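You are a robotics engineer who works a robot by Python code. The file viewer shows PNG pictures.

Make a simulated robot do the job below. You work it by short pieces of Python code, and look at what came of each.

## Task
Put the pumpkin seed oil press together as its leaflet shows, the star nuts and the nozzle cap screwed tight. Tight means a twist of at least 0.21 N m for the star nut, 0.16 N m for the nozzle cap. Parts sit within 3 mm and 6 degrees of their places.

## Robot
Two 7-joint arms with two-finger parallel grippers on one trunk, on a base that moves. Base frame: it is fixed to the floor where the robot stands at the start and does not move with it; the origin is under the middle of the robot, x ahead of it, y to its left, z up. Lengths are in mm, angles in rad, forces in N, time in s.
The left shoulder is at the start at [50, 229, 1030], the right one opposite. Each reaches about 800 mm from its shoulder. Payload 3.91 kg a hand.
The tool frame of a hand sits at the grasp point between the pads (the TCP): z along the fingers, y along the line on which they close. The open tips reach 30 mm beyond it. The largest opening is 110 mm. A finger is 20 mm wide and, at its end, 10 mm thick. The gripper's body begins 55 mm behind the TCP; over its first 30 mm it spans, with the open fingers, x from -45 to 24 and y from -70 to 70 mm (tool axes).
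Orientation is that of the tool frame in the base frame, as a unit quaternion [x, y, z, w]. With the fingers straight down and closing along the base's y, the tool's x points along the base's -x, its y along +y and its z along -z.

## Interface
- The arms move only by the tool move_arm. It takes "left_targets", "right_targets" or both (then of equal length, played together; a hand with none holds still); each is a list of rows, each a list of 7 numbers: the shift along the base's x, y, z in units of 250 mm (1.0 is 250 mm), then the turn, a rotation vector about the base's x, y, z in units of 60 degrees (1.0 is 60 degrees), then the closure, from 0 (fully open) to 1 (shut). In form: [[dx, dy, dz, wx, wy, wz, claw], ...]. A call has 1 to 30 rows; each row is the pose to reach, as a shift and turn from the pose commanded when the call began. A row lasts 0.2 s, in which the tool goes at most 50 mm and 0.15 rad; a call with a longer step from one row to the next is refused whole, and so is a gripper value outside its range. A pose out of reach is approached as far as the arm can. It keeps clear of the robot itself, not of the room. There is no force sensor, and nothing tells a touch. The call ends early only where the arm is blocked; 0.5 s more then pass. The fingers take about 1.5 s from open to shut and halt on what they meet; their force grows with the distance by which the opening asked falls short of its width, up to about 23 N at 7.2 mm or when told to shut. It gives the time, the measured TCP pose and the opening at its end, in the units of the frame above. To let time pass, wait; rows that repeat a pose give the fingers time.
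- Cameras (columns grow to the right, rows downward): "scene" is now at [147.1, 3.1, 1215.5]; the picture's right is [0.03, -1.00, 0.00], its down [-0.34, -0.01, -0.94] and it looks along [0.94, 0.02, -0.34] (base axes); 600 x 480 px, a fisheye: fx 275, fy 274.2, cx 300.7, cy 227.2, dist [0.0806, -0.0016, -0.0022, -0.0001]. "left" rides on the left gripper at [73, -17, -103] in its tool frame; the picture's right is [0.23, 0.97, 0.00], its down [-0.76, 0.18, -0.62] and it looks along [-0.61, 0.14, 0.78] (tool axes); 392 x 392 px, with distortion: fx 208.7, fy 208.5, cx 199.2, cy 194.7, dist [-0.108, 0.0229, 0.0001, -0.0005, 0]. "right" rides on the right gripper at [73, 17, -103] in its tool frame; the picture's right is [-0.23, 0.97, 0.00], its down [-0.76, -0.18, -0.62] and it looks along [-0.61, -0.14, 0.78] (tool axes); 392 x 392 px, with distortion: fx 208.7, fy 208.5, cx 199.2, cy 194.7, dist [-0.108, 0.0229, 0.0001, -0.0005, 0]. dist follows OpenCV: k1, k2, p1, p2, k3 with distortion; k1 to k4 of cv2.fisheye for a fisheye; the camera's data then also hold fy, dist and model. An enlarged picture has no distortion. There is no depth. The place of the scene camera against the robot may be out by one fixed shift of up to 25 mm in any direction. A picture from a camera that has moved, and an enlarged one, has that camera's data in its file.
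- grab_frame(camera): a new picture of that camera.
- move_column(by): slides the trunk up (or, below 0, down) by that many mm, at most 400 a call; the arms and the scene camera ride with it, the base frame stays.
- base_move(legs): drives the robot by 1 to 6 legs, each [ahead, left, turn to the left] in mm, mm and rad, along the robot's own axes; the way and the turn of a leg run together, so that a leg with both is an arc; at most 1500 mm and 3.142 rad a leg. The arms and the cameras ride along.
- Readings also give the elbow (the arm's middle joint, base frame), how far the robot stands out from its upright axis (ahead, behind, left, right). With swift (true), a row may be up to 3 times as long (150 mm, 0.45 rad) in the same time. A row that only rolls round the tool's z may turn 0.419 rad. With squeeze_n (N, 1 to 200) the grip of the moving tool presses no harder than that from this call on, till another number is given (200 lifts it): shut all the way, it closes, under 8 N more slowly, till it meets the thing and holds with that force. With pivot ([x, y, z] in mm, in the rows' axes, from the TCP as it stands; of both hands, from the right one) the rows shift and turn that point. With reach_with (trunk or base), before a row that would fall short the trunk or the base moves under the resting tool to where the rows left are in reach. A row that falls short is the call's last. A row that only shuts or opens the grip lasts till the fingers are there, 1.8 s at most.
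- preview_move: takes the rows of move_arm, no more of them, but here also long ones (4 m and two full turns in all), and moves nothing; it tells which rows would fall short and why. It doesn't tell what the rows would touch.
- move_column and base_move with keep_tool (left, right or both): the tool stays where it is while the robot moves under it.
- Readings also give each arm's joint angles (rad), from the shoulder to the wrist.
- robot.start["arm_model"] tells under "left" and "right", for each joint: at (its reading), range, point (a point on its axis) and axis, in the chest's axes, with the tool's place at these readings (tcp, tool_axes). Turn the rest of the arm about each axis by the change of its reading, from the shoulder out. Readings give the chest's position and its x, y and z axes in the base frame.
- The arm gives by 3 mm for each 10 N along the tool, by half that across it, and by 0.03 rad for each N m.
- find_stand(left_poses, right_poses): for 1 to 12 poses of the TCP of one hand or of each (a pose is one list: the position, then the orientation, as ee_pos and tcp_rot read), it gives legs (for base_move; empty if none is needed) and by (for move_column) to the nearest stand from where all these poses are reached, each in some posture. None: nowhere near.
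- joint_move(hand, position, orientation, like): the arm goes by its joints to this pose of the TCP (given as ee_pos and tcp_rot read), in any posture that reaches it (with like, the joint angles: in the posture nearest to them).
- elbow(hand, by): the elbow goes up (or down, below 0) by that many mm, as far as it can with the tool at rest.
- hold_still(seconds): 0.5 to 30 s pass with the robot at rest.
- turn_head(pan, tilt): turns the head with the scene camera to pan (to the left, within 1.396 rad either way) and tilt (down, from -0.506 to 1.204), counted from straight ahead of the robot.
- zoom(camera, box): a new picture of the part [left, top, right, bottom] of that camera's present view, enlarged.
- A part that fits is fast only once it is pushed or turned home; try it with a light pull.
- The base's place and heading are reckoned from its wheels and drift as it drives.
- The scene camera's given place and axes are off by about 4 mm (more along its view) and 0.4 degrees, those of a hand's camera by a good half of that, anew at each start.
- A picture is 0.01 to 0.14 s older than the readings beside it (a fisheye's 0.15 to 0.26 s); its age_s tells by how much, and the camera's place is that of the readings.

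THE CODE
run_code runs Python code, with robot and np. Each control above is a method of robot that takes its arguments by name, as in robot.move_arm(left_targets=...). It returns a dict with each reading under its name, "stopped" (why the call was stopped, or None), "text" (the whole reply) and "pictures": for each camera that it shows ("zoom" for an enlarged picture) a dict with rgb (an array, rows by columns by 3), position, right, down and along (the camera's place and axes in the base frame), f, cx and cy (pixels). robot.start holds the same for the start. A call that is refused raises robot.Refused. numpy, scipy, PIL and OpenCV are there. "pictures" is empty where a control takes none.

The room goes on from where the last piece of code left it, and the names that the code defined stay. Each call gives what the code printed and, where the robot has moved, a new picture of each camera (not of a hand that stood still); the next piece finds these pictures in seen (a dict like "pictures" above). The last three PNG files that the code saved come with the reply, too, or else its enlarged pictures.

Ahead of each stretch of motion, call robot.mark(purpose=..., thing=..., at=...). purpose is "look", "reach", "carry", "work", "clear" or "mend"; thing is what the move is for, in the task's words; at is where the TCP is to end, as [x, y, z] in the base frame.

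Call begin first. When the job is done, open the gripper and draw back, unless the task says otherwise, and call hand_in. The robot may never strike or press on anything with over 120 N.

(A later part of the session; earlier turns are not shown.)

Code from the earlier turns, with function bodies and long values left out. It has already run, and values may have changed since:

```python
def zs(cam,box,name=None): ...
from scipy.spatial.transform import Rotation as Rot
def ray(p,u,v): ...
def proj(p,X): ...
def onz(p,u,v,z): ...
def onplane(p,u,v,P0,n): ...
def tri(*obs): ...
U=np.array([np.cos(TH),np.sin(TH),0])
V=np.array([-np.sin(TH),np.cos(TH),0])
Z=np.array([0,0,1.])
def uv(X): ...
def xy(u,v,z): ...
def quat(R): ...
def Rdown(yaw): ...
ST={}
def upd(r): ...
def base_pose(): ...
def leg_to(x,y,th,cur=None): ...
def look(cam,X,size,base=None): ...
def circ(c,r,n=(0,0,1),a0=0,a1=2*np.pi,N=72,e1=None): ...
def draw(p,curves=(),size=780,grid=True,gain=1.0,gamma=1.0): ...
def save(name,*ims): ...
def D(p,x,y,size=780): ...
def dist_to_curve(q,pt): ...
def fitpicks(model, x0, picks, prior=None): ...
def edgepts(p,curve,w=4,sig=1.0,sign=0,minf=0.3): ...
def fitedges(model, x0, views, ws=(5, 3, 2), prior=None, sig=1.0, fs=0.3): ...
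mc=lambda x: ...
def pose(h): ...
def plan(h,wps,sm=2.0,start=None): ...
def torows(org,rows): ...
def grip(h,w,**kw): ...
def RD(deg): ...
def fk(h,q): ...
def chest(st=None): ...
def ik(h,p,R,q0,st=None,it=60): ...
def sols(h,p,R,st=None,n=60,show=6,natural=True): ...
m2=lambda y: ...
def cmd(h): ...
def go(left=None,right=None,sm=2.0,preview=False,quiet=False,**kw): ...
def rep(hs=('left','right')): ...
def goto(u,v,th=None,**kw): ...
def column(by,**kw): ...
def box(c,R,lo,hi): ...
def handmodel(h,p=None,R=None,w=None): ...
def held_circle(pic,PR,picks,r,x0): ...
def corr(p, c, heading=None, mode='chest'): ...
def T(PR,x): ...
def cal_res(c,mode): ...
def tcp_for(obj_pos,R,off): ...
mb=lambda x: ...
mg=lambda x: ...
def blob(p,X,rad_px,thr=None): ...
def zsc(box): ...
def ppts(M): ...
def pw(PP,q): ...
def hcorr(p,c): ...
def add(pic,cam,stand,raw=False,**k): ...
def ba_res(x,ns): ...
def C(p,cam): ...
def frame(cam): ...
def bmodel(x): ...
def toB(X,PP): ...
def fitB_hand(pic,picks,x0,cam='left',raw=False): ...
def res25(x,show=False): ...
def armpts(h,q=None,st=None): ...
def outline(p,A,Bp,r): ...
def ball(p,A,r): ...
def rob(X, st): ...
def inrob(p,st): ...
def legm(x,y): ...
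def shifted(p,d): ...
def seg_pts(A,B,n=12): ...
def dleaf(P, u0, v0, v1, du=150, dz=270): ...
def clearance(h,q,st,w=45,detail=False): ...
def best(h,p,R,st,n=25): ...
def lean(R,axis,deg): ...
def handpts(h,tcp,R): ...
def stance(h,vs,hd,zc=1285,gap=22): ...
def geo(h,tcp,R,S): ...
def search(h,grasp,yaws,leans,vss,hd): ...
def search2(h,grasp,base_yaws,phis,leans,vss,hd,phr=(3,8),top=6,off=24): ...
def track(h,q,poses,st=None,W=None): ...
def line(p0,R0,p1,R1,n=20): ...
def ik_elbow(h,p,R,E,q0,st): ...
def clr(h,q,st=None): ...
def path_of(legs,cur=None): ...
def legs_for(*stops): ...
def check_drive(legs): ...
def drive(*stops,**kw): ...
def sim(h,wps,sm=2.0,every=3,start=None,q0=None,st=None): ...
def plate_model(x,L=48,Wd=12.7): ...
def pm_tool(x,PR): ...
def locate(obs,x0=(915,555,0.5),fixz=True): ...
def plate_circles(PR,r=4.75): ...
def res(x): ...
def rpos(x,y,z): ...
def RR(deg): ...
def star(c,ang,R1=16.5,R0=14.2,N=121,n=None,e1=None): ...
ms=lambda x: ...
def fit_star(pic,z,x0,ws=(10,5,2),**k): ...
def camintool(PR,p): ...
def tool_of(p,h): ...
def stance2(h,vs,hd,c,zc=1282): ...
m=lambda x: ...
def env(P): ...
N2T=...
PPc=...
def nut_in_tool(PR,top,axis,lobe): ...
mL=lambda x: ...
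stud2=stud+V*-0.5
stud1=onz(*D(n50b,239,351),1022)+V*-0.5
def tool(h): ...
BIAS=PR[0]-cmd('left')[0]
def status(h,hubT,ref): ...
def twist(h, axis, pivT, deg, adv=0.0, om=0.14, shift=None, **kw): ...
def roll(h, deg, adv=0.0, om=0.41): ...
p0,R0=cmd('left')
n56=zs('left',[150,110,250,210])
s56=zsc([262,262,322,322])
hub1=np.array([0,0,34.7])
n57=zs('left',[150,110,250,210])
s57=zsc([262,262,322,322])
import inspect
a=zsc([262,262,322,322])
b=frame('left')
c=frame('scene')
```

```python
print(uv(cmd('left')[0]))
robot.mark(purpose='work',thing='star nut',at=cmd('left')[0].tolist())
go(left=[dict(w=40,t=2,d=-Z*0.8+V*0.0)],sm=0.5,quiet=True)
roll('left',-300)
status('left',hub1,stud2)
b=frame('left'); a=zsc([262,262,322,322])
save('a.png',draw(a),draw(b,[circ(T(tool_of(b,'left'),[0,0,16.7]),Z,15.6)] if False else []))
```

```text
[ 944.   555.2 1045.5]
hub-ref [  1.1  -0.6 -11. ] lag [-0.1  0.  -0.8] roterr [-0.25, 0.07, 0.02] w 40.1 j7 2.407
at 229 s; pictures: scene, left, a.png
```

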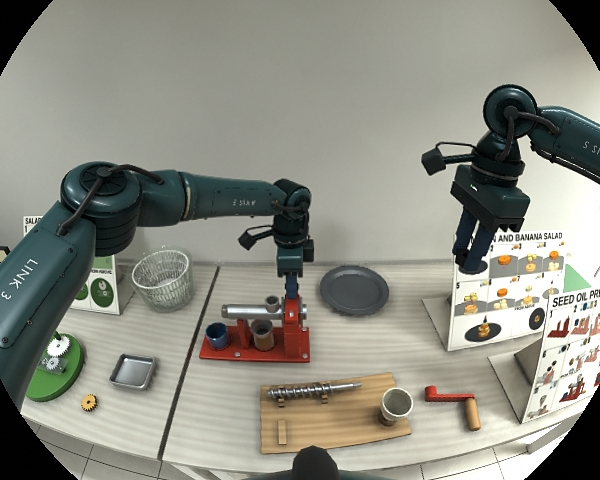

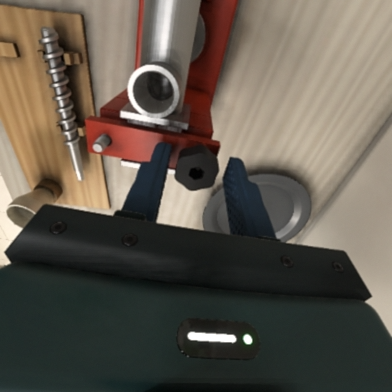

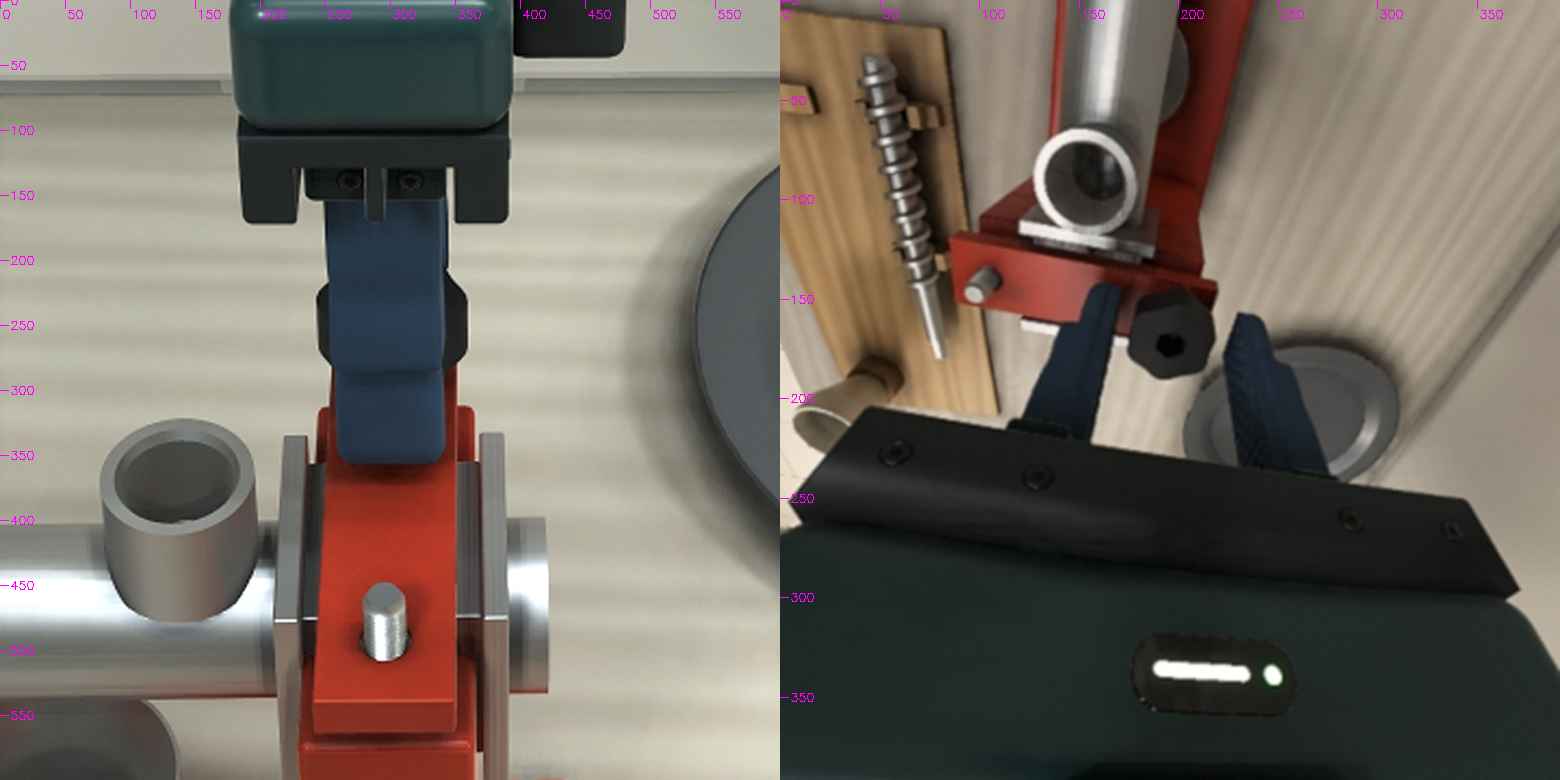

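```python
grip('left',0)
status('left',hub1,stud2)
roll('left',150,om=0.3)
e,re=status('left',hub1,stud2)
if abs(re[2])<0.7 and ST['left_width']<28.6:
    roll('left',150,om=0.3)
    status('left',hub1,stud2)
b=frame('left'); a=zsc([262,262,322,322])
save('a.png',draw(a),draw(b))
```

```text
left width 28.3
hub-ref [ -0.5  -0.7 -11.8] lag [-1.6 -0.1 -1.6] roterr [-0.06, 0.19, 0.07] w 28.3 j7 2.407
hub-ref [  0.1   3.5 -11.1] lag [-1.2  4.  -0.9] roterr [0.08, -0.04, -0.47] w 28.3 j7 -0.176
hub-ref [  1.2  -0.5 -13.4] lag [-0.1  0.2 -3.2] roterr [-0.18, -0.01, -0.15] w 28.3 j7 -2.779
at 234 s; pictures: scene, left, a.png
```

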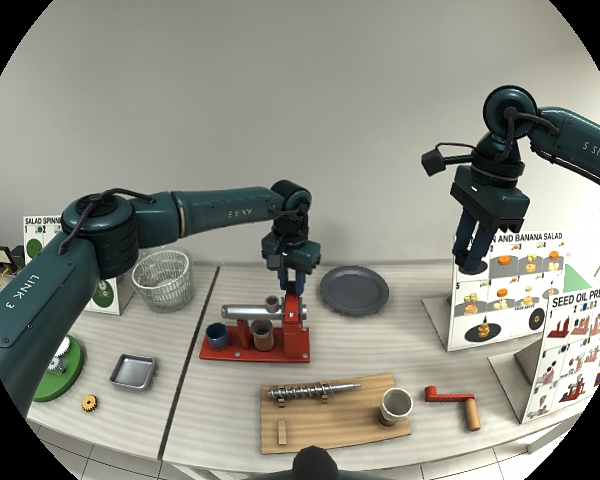

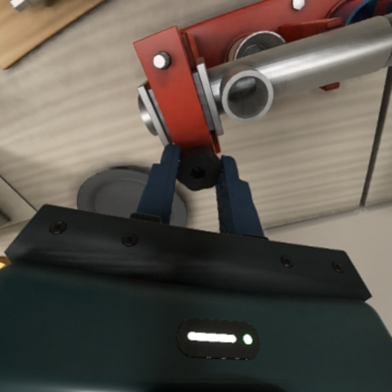

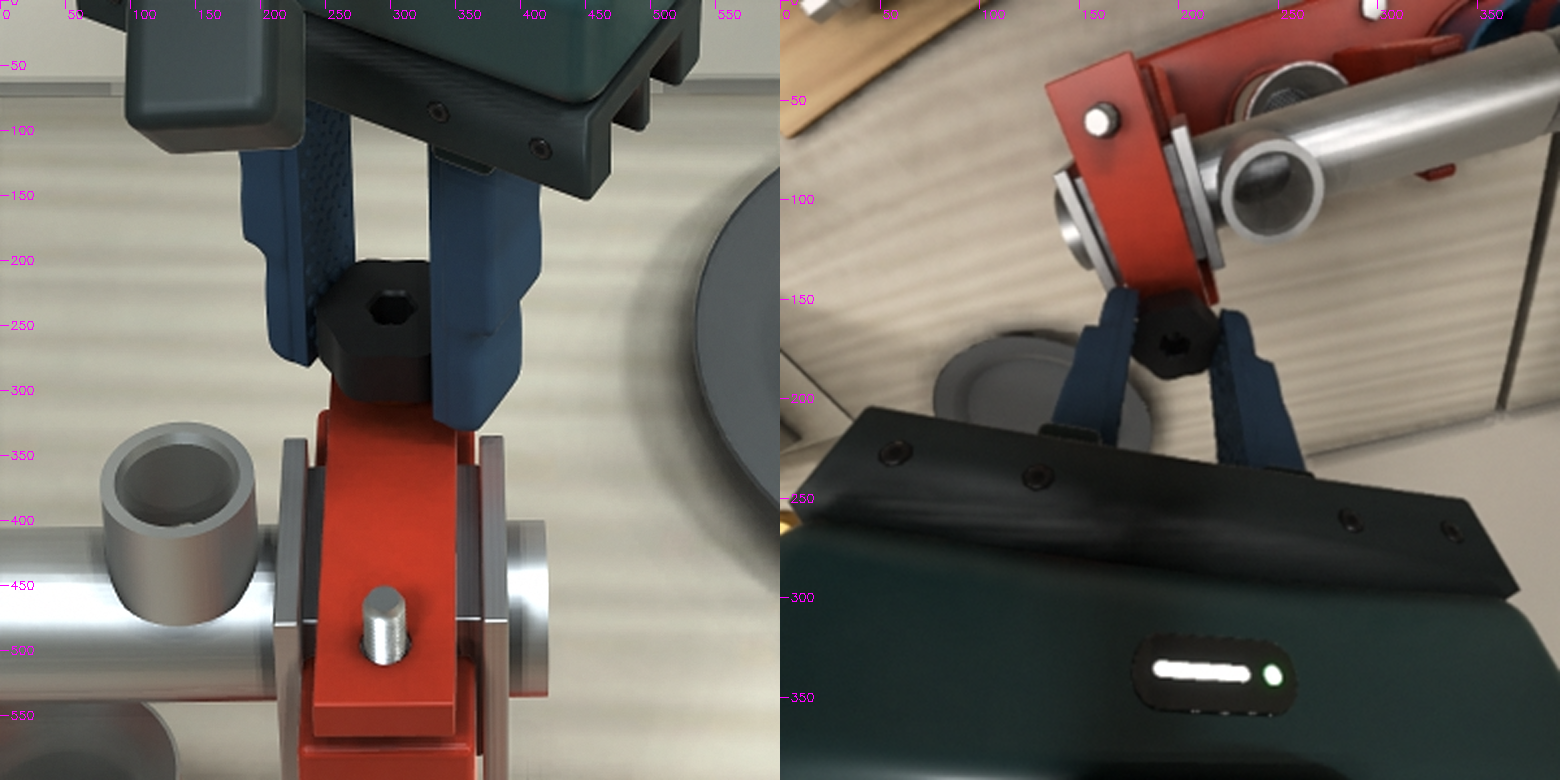

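```python
def stroke(h,hubT,ref,dz=0.8,parts=(100,100,100),back=300,dxy=None):
    go(**{h:[dict(w=40,t=2,d=-Z*dz+(0 if dxy is None else dxy))]},sm=0.5,quiet=True)
    roll(h,-back)
    grip(h,0); w0=ST[h+'_width']
    e0,re0=status(h,hubT,ref); done=0
    for d in parts:
        roll(h,d,om=0.3); done+=d
        e,re=status(h,hubT,ref)
        if abs(re[2])>0.75 or ST[h+'_width']>w0+0.5: print('resists after',done); break
    return done
done=stroke('left',hub1,stud2,dz=1.2)
b=frame('left'); a=zsc([262,262,322,322])
save('a.png',draw(a),draw(b))
```

```text
left width 28.3
hub-ref [  0.6   0.4 -12.8] lag [-0.5  1.  -1.4] roterr [-0.12, 0.27, 0.15] w 28.3 j7 2.407
hub-ref [ -0.3   1.6 -13.3] lag [-1.4  2.  -1.9] roterr [0.19, 0.15, 0.08] w 28.3 j7 0.7
hub-ref [  2.1   1.3 -12.9] lag [ 0.8  1.8 -1.5] roterr [0.04, -0.04, 0.14] w 28.3 j7 -1.033
hub-ref [  2.3   0.1 -13.1] lag [ 1.2  0.6 -1.7] roterr [-0.09, 0.2, -0.26] w 28.3 j7 -2.782
at 244 s; pictures: scene, a.png
```

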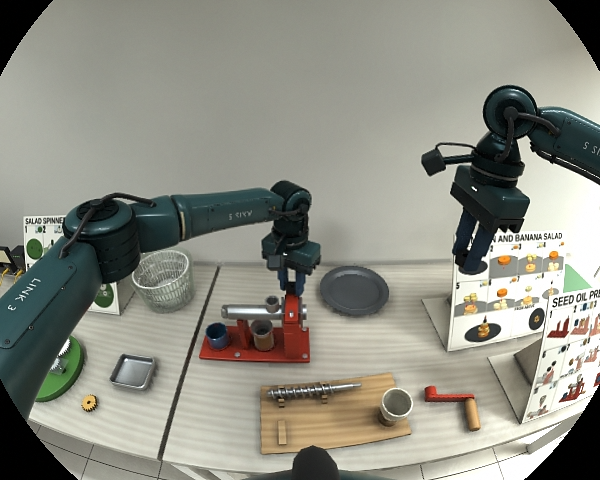

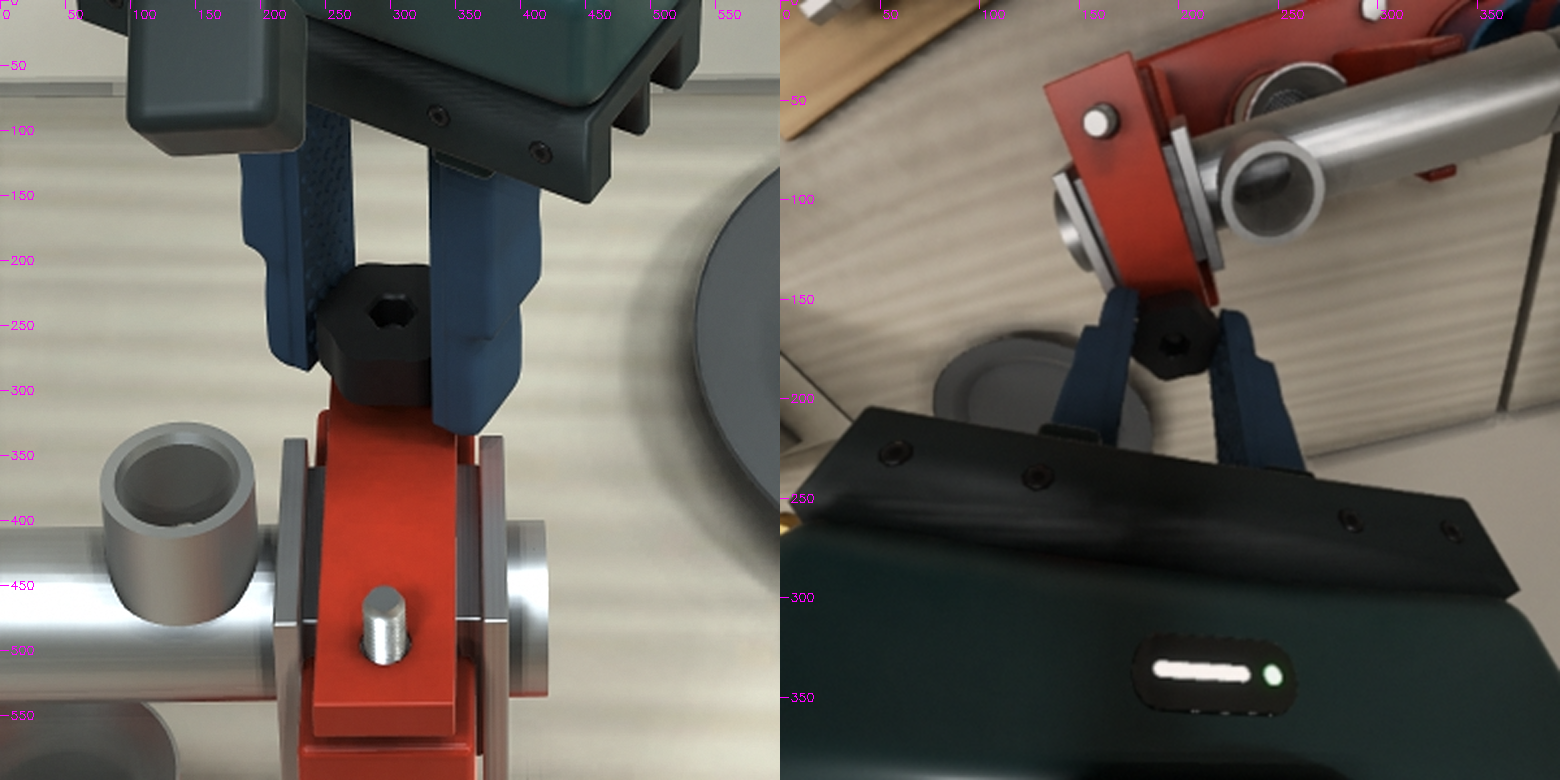

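```python
done=stroke('left',hub1,stud2,dz=1.0)
b=frame('left'); a=zsc([262,262,322,322])
save('a.png',draw(a),draw(b))
```

```text
left width 27.9
hub-ref [  0.2  -0.6 -14.5] lag [-1.  -0.  -2.1] roterr [-0.11, 0.14, 0.07] w 27.9 j7 2.417
hub-ref [  0.9   1.6 -14.1] lag [-0.3  2.  -1.7] roterr [0.18, 0.13, 0.05] w 27.9 j7 0.695
hub-ref [  2.    0.3 -13.7] lag [ 0.8  0.8 -1.3] roterr [0.03, -0.07, 0.21] w 27.9 j7 -1.033
hub-ref [  1.1   0.7 -16.4] lag [-0.   1.2 -4. ] roterr [0.05, 0.15, 0.03] w 27.9 j7 -2.779
at 253 s; pictures: scene, a.png
```

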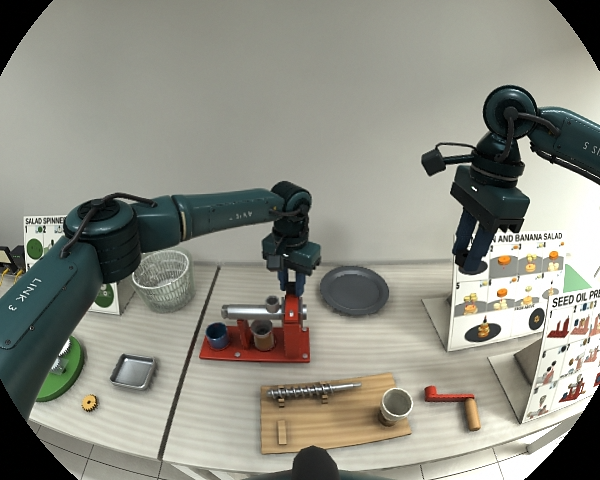

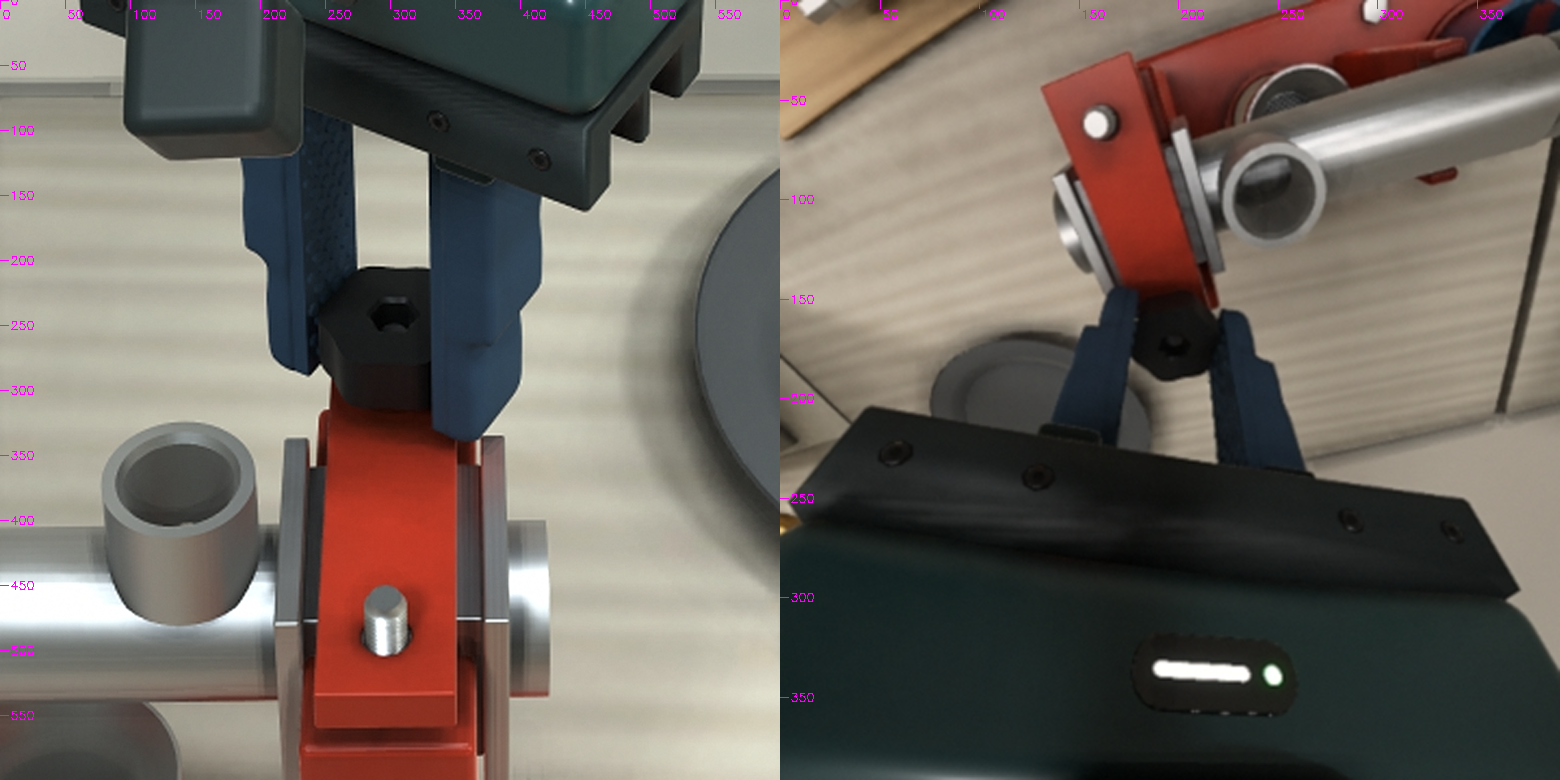

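```python
robot.mark(purpose='work',thing='star nut',at=cmd('left')[0].tolist())
roll('left',-110,om=0.3)
status('left',hub1,stud2)
b=frame('left'); a=zsc([262,262,322,322])
save('a.png',draw(a),draw(b))
```

```text
hub-ref [  1.6   2.8 -15.2] lag [ 0.4  3.4 -2.8] roterr [-0.02, 0.06, -0.15] w 27.7 j7 -0.866
at 255 s; pictures: scene, left, a.png
```

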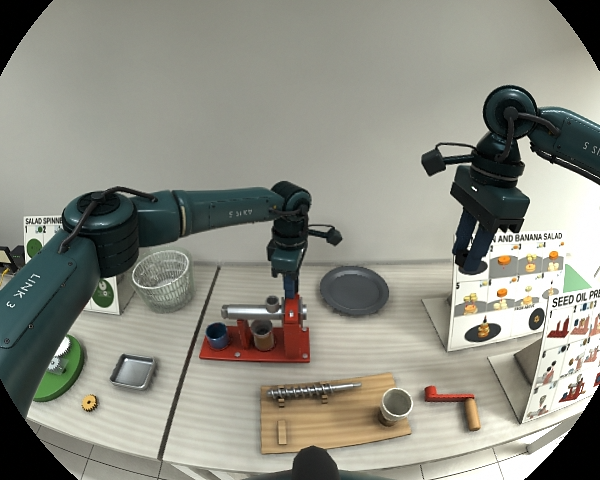

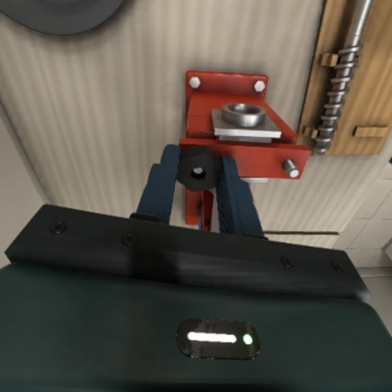

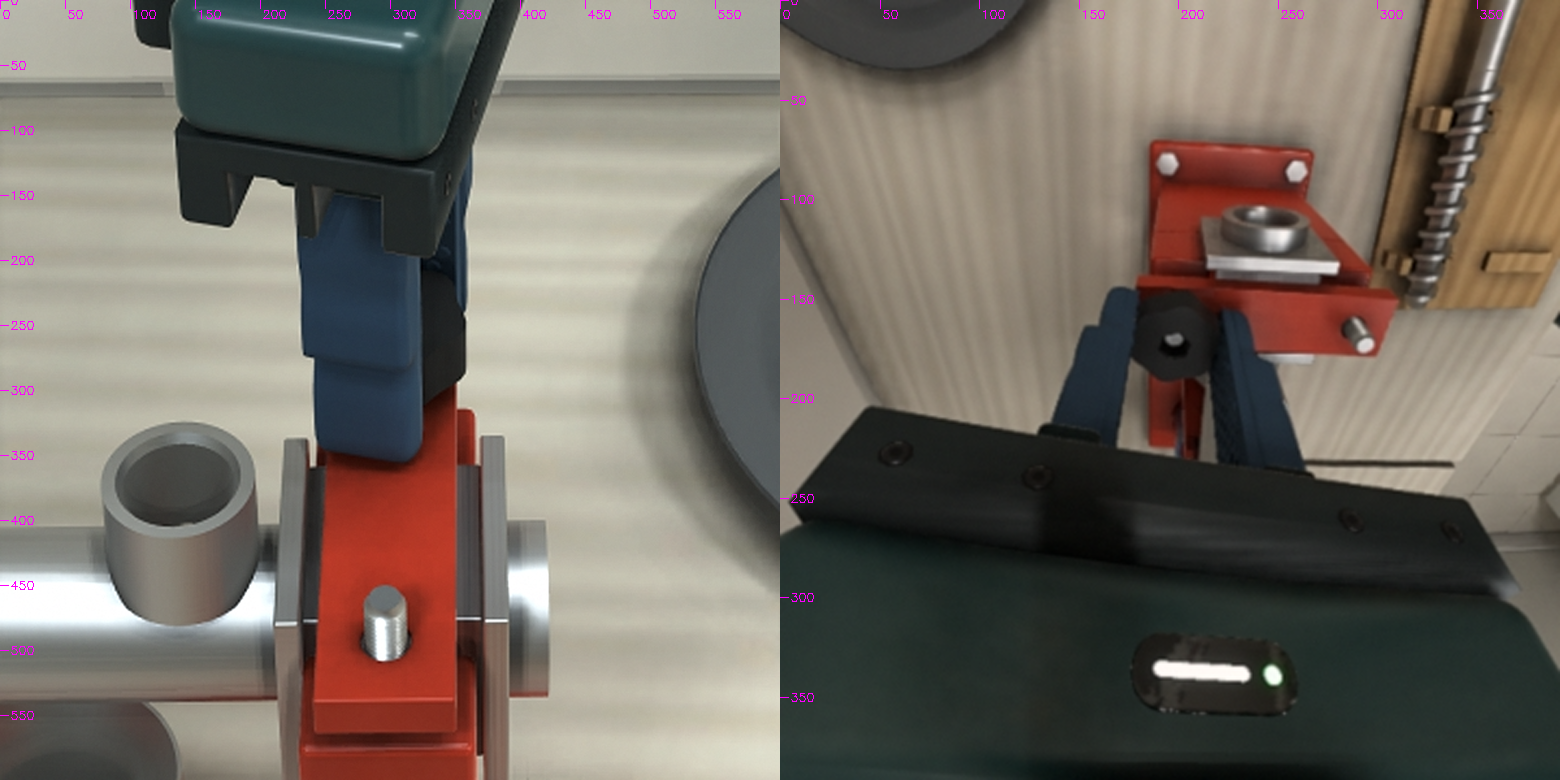

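```python
print({k:np.round(v,3).tolist() for k,v in N2T.items()})
ax2=N2T['axis']/np.linalg.norm(N2T['axis']); hub2=N2T['top']+18*ax2
def R2(yaw):
    R=lean(RD(-90),U,13)
    # exact levelling
    a=R@ax2; rv=np.cross(a,-Z); R=Rot.from_rotvec(rv/np.linalg.norm(rv)*np.arcsin(np.linalg.norm(rv))).as_matrix()@R
    return lean(R,Z,yaw+90)
print(R2(-90)@ax2, uv(R2(-90)[:,2]), uv(R2(-90)[:,0]))
for y0 in(-90,-45,0):
    R=R2(y0); ph=stud1+Z*30-R@hub2
    print('yaw',y0,uv(ph))
    q=sim('right',[dict(p=ph+Z*60,R=R),dict(p=ph)],every=0); print(np.round(q,2))
    for d in(-60,-120,-180):
        Rn=R2(y0+d); pn=stud1-Z*8-Rn@hub2
        q=sim('right',[dict(p=pn,R=Rn)],every=0,start=(ph,R),q0=q); print(d,np.round(q,2)); ph,R=pn,Rn
b=frame('right'); z=look('right',T(tool_of(b,'right'),N2T['top']),70)
save('a.png',draw(b),draw(z,gamma=0.6))
```

```text
{'top': [2.664, 0.157, 18.494], 'axis': [-0.226, 0.0, 0.974], 'lobe': [0.505, 0.855, 0.117]}
[-0. -0. -1.] [-0.   0.2 -1. ] [0.  1.  0.2]
yaw -90 [ 875.2  548.2 1087.4]
worst {'fore': 234, 'upper': 224, 'hand': 253, 'tip': 208, 'lim': 0.33, 'err': -0.0}
[ 1.7  0.2 -1.8  1.4 -1.3  1.2 -0.5]
worst {'fore': 234, 'upper': 224, 'hand': 247, 'tip': 170, 'lim': 0.58, 'err': -0.0}
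-60 [ 1.8  0.2 -2.   1.5 -1.5  1.1  0.8]
worst {'fore': 261, 'upper': 251, 'hand': 247, 'tip': 170, 'lim': 0.41, 'err': -0.0}
-120 [ 1.8  0.  -2.   1.4 -1.5  1.2  1.9]
worst {'fore': 304, 'upper': 294, 'hand': 247, 'tip': 170, 'lim': 0.28, 'err': -0.0}
-180 [ 1.7 -0.1 -2.   1.1 -1.3  1.4  2.7]
yaw -45 [ 880.1  550.1 1087.4]
worst {'fore': 239, 'upper': 229, 'hand': 253, 'tip': 208, 'lim': 0.33, 'err': -0.0}
[ 1.6  0.1 -1.7  1.2 -1.2  1.4 -1.4]
worst {'fore': 226, 'upper': 216, 'hand': 247, 'tip': 170, 'lim': 0.56, 'err': -0.0}
-60 [ 1.7  0.2 -1.9  1.5 -1.4  1.1 -0.1]
worst {'fore': 229, 'upper': 219, 'hand': 247, 'tip': 170, 'lim': 0.54, 'err': -0.0}
-120 [ 1.8  0.1 -2.   1.5 -1.6  1.1  1.1]
worst {'fore': 273, 'upper': 263, 'hand': 247, 'tip': 170, 'lim': 0.37, 'err': -0.0}
-180 [ 1.8 -0.  -2.   1.3 -1.4  1.3  2.1]
yaw 0 [ 882.1  554.9 1087.4]
worst {'fore': 239, 'upper': 229, 'hand': 253, 'tip': 208, 'lim': 0.32, 'err': -0.0}
[ 1.6  0.  -1.7  1.  -1.3  1.6 -2.2]
worst {'fore': 223, 'upper': 213, 'hand': 247, 'tip': 170, 'lim': 0.4, 'err': -0.0}
-60 [ 1.6  0.2 -1.8  1.3 -1.3  1.3 -1.1]
worst {'fore': 220, 'upper': 210, 'hand': 247, 'tip': 170, 'lim': 0.59, 'err': -0.0}
-120 [ 1.7  0.2 -1.9  1.5 -1.5  1.1  0.2]
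worst {'fore': 234, 'upper': 224, 'hand': 247, 'tip': 170, 'lim': 0.51, 'err': -0.0}
-180 [ 1.8  0.1 -2.   1.5 -1.6  1.1  1.4]
at 255 s; pictures: a.png
```

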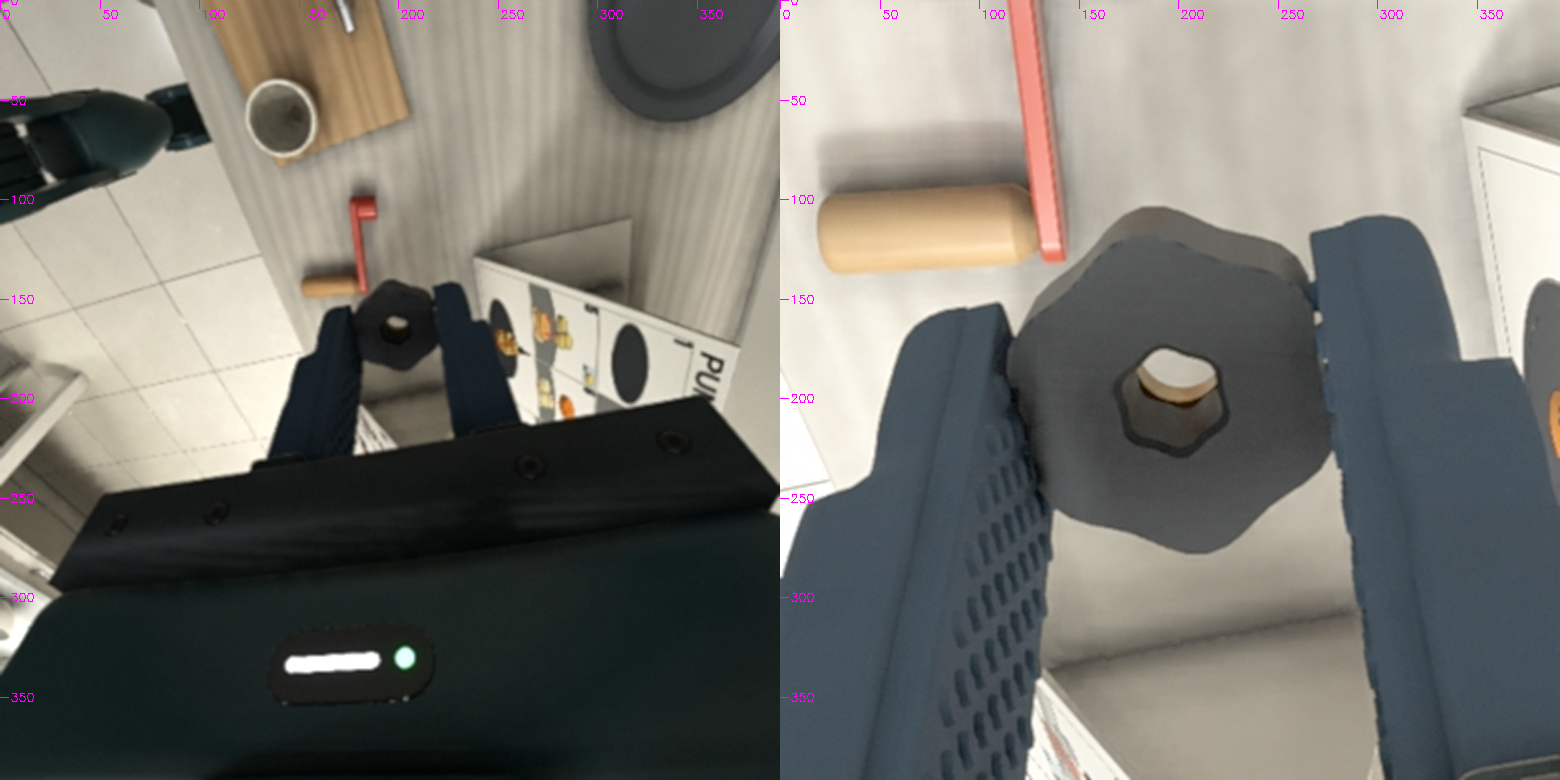

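```python
roll('left',-70,om=0.3)
NUT1YAW=-30+180
pl=cmd('left')[0]
robot.mark(purpose='carry',thing='star nut',at=(stud1+Z*25-R2(-40)@hub2).tolist())
R=R2(-40); ph=stud1+Z*25-R@hub2
go(left=[dict(w=42,t=2),dict(d=Z*70),dict(p=xy(900,800,1170),R=RD(210))],right=[dict(t=4),dict(p=ph+Z*50,R=R),dict(p=ph,v=25)])
b=frame('right'); a=zsc([262,270,322,330])
PR=tool_of(b,'right')
z=look('right',T(PR,hub2),110)
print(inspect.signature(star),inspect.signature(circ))
save('a.png',draw(a),draw(z,[stud1,T(PR,hub2),T(PR,N2T['top'])],gamma=0.7))
```

```text
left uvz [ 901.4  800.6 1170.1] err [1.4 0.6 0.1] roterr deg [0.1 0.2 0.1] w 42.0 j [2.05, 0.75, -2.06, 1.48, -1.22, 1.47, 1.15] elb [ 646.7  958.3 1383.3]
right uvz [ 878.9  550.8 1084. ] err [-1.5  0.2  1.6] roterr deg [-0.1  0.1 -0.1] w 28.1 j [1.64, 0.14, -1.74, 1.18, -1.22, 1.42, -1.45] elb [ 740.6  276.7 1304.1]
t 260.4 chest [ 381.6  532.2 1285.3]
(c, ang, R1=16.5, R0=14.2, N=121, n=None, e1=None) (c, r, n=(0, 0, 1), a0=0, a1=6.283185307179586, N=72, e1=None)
at 260 s; pictures: scene, right, left, a.png
```

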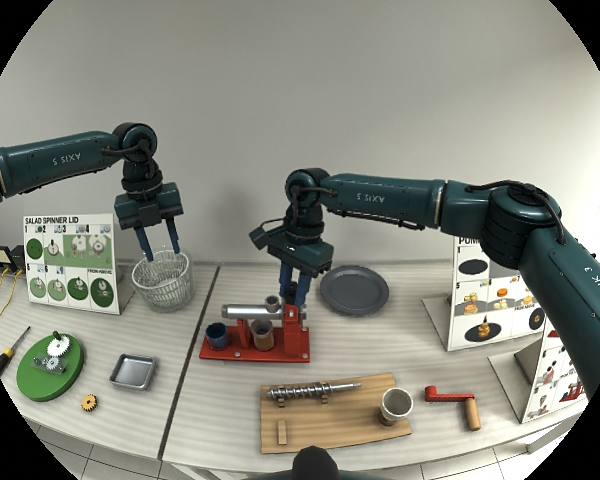

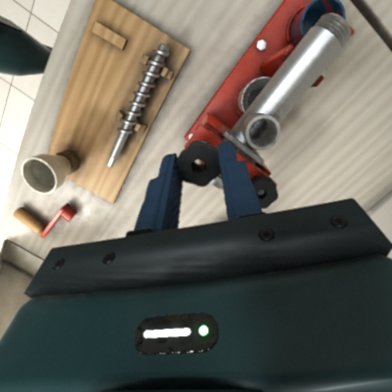

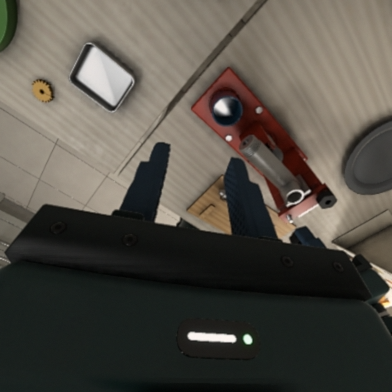

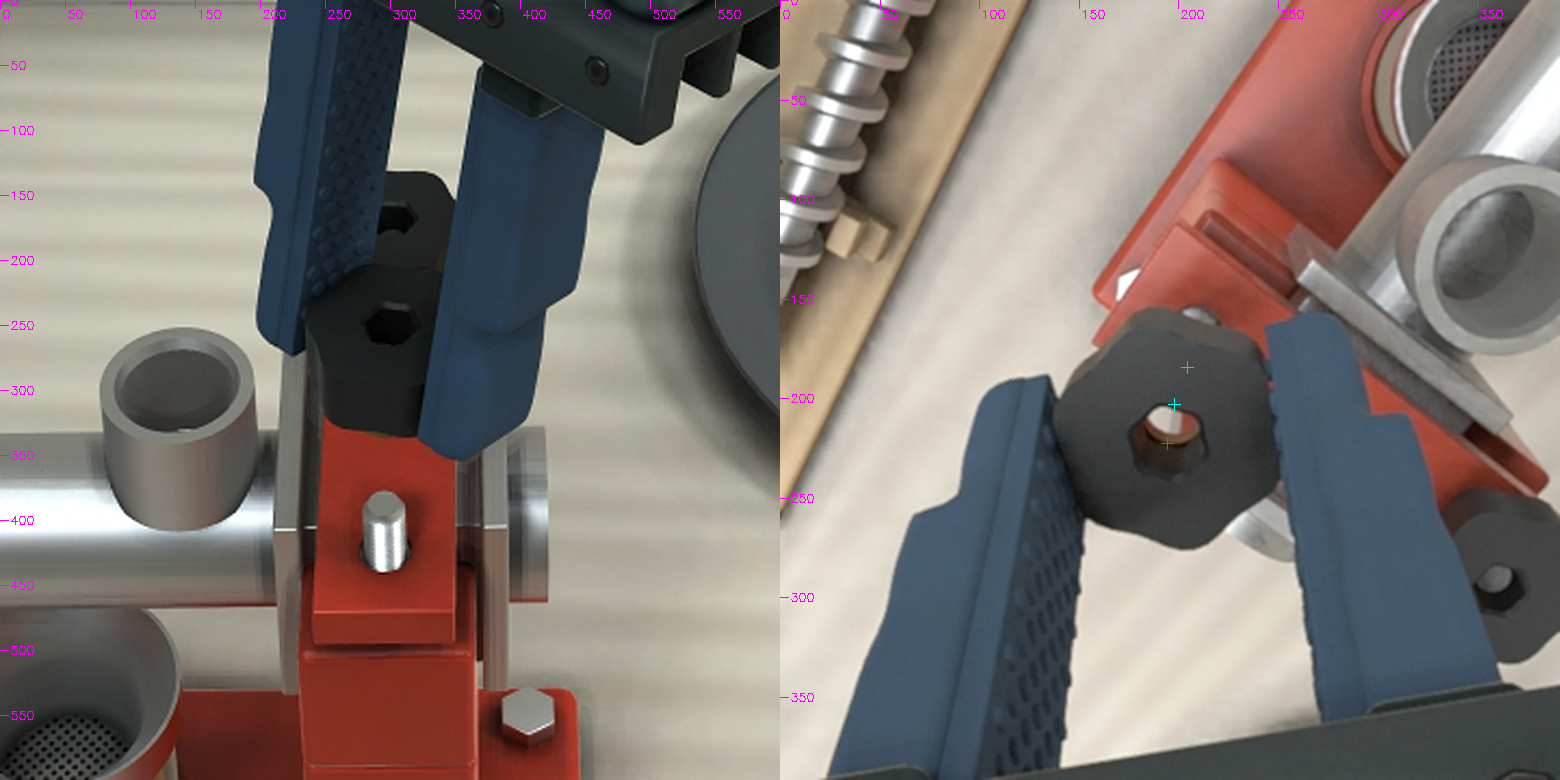

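```python
z2=look('right',pw(PPc,(0,10,1015)),150); PR=tool_of(z2,'right')
cur=[circ(stud1-Z*13.5,4),circ(stud1,4),circ(stud2+Z*4.5,5.2),circ(pw(PPc,(0,41.5,1017)),15),circ(pw(PPc,(0,41.5,1017)),12),circ(T(PR,N2T['top']),5.2)]
ac=C(a,'scene')
top=T(tool('right'),N2T['top']); print('nut top by tool',uv(top))
print('scene: nut top',uv(onz(ac,*D(ac,391,323)[1:],top[2])) if True else 0)
print('scene: stud top',uv(onz(ac,*D(ac,384,506)[1:],1022)))
print('scene: far nut',uv(onz(ac,*D(ac,393,217)[1:],1026.5)))
save('a.png',draw(z2,cur,gamma=0.7),draw(z2,gamma=0.7))
```

```text
nut top by tool [ 874.1  555.3 1066.1]
scene: nut top [ 878.5  557.  1066.1]
scene: stud top [ 876.1  558.9 1022. ]
scene: far nut [ 946.5  559.7 1026.5]
at 260 s; pictures: a.png
```

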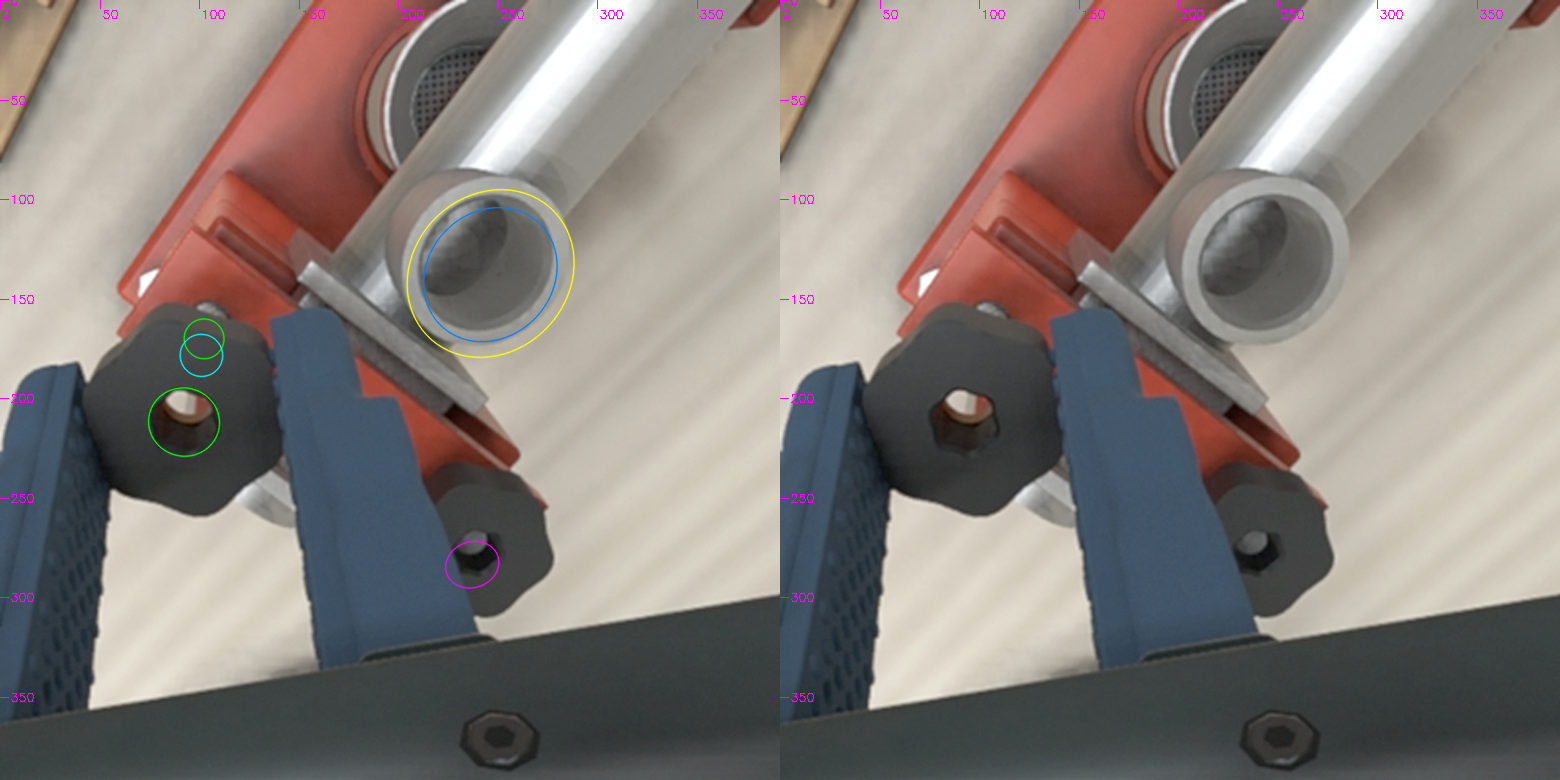

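```python
for nm,px,zz,mod in(('throat',(485,261),1017,pw(PPc,(0,41.5,1017))),('farnut',(477,551),1026.5,stud2+Z*4.5),('nuttop',(185,422),T(PR,N2T['top'])[2],T(PR,N2T['top']))):
    X=onz(z2,*D(z2,*px)[1:],zz); print(nm,uv(X),uv(X-mod))
hubnow=T(PR,hub2); print('hub',uv(hubnow))
go(right=[dict(d=-1.0*U+1.5*V-Z*(hubnow[2]-1026),v=15)],sm=1)
a=zsc([262,270,322,330]); ac=C(a,'scene')
z2=look('right',pw(PPc,(0,10,1015)),150); PR=tool_of(z2,'right'); print('hub',uv(T(PR,hub2)))
save('a.png',draw(a),draw(z2,gamma=0.7))
```

```text
throat [ 906.4  599.5 1017. ] [-2.6  1.4  0. ]
farnut [ 941.9  558.5 1026.5] [-1.3  2.8  0. ]
nuttop [ 874.2  555.5 1066.1] [0.1 0.2 0. ]
hub [ 874.1  555.3 1048.1]
right uvz [ 878.5  551.9 1061. ] err [-0.9 -0.2  0.6] roterr deg [-0.1  0.1 -0.1] w 28.1 j [1.6, 0.13, -1.76, 1.17, -1.24, 1.39, -1.46] elb [ 740.   281.7 1288.8]
t 261.3 chest [ 381.5  532.2 1285.3]
hub [ 873.5  557.7 1027. ]
at 261 s; pictures: scene, right, a.png
```

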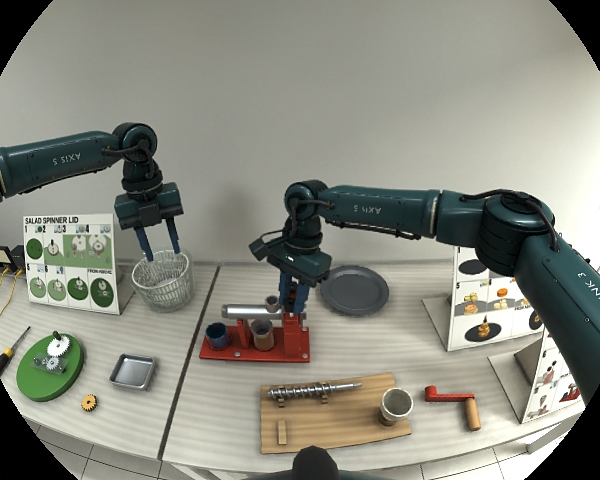

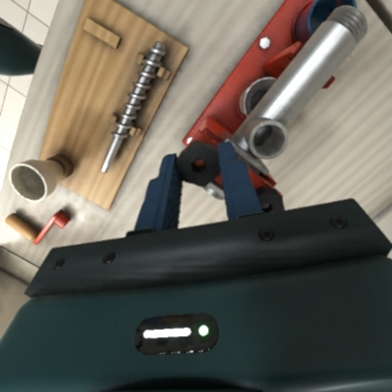

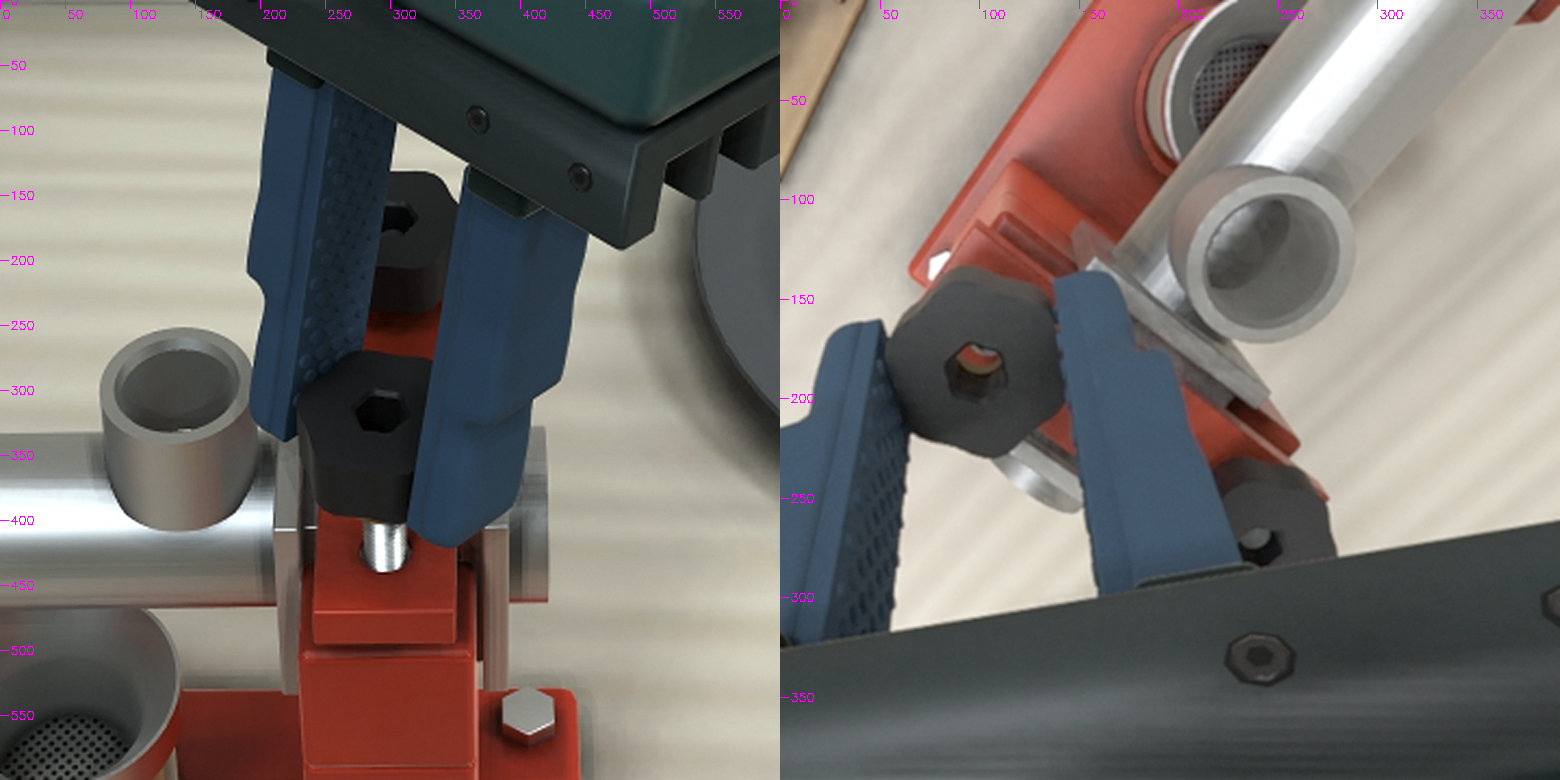

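```python
sh=[]
for nm,px,zz,mod in(('throat',(486,255),1017,pw(PPc,(0,41.5,1017))),('farnut',(481,544),1026.5,stud2+Z*4.5),('nuttop',(197,368),T(PR,N2T['top'])[2],T(PR,N2T['top']))):
    X=onz(z2,*D(z2,*px)[1:],zz); print(nm,uv(X),uv(X-mod)); sh.append(X-mod)
s1=stud1+(sh[0]+sh[1])/2; print('stud est',uv(s1),'hub',uv(T(PR,hub2)),uv(s1-T(PR,hub2)))
print('scene: nut top',uv(onz(ac,*D(ac,382,411)[1:],T(PR,N2T['top'])[2])),'stud',uv(onz(ac,*D(ac,384,506)[1:],1022)))
z3=look('right',T(PR,hub2),40)
cur=[circ(s1,3.3),circ(T(PR,hub2),4.2),circ(T(PR,N2T['top']),5.2),circ(s1-Z*13.5,5)]
save('a.png',draw(z3,cur,gamma=0.6),draw(z3,gamma=0.6))
```

```text
throat [ 905.9  600.  1017. ] [-3.1  1.9  0. ]
farnut [ 942.5  559.1 1026.5] [-0.7  3.4  0. ]
nuttop [ 873.2  558.5 1045. ] [-0.3  0.8  0. ]
stud est [ 873.5  557.6 1022. ] hub [ 873.5  557.7 1027. ] [ 0. -0. -5.]
scene: nut top [ 877.6  559.  1045. ] stud [ 876.   558.9 1022. ]
at 261 s; pictures: a.png
```

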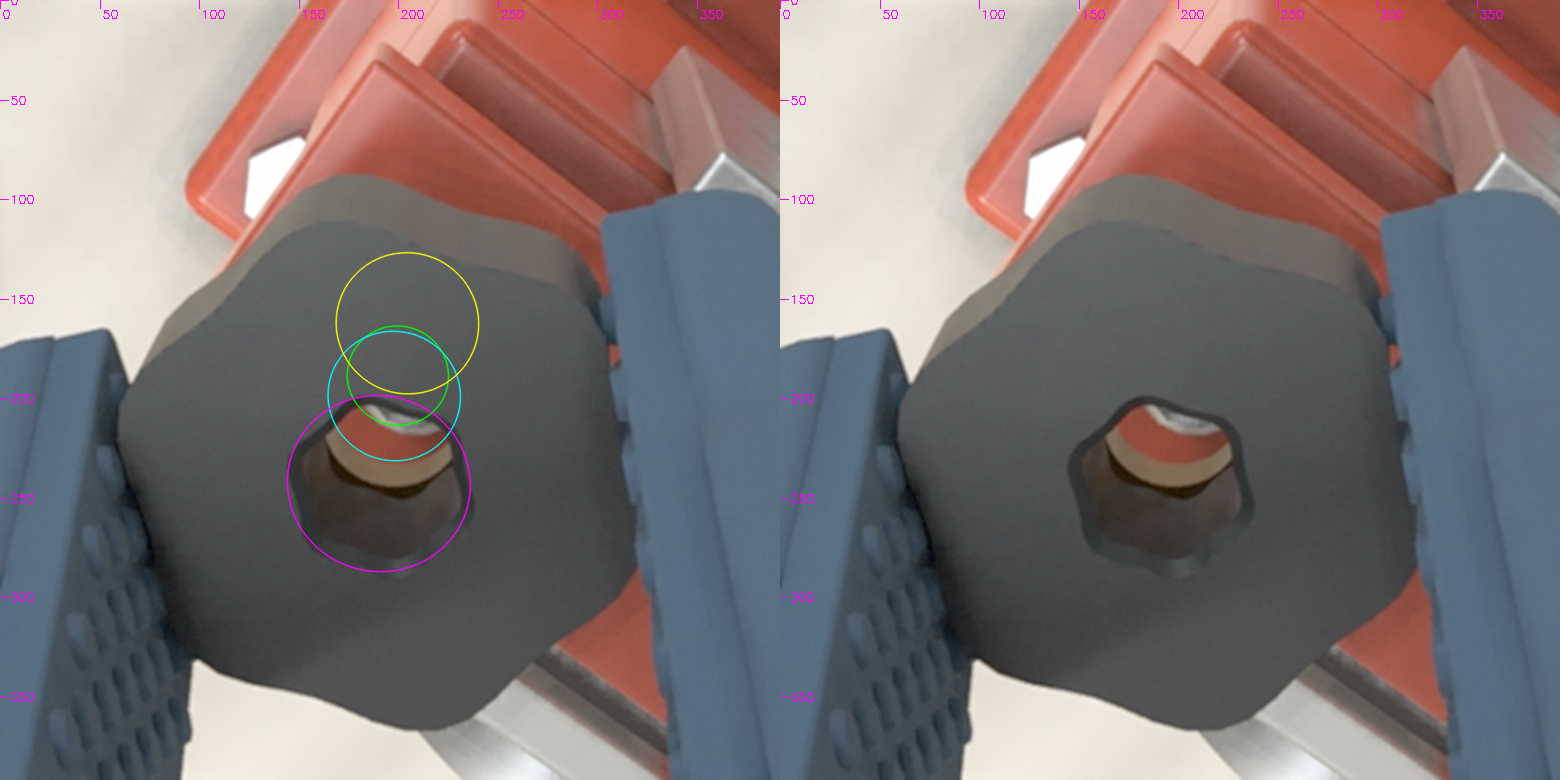

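```python
BIAS_L=BIAS.copy()
S1=s1.copy()
BIAS=np.mean([tool('right')[0] for _ in range(1)],0)-cmd('right')[0]; print('bias',uv(BIAS))
go(right=[dict(d=-Z*14.5+0.3*U+0.2*V,v=5)],sm=1)
status('right',hub2,S1)
a=zsc([262,270,322,330]); z3=look('right',T(tool('right'),hub2),70)
save('a.png',draw(a),draw(z3,gamma=0.6))
```

```text
bias [-0.8  1.1  2. ]
right uvz [ 880.2  553.5 1049.1] err [0.4 1.2 3.2] roterr deg [-0.1  0.1 -0.1] w 28.1 j [1.58, 0.12, -1.76, 1.15, -1.25, 1.37, -1.47] elb [ 742.2  283.8 1283.7]
t 262.4 chest [ 380.4  531.6 1285.4]
hub-ref [ 1.6 -0.8 -8.4] lag [ 1.2 -1.1  1.2] roterr [-0.03, 0.01, -0.03] w 28.1 j7 -1.466
at 262 s; pictures: scene, right, a.png
```

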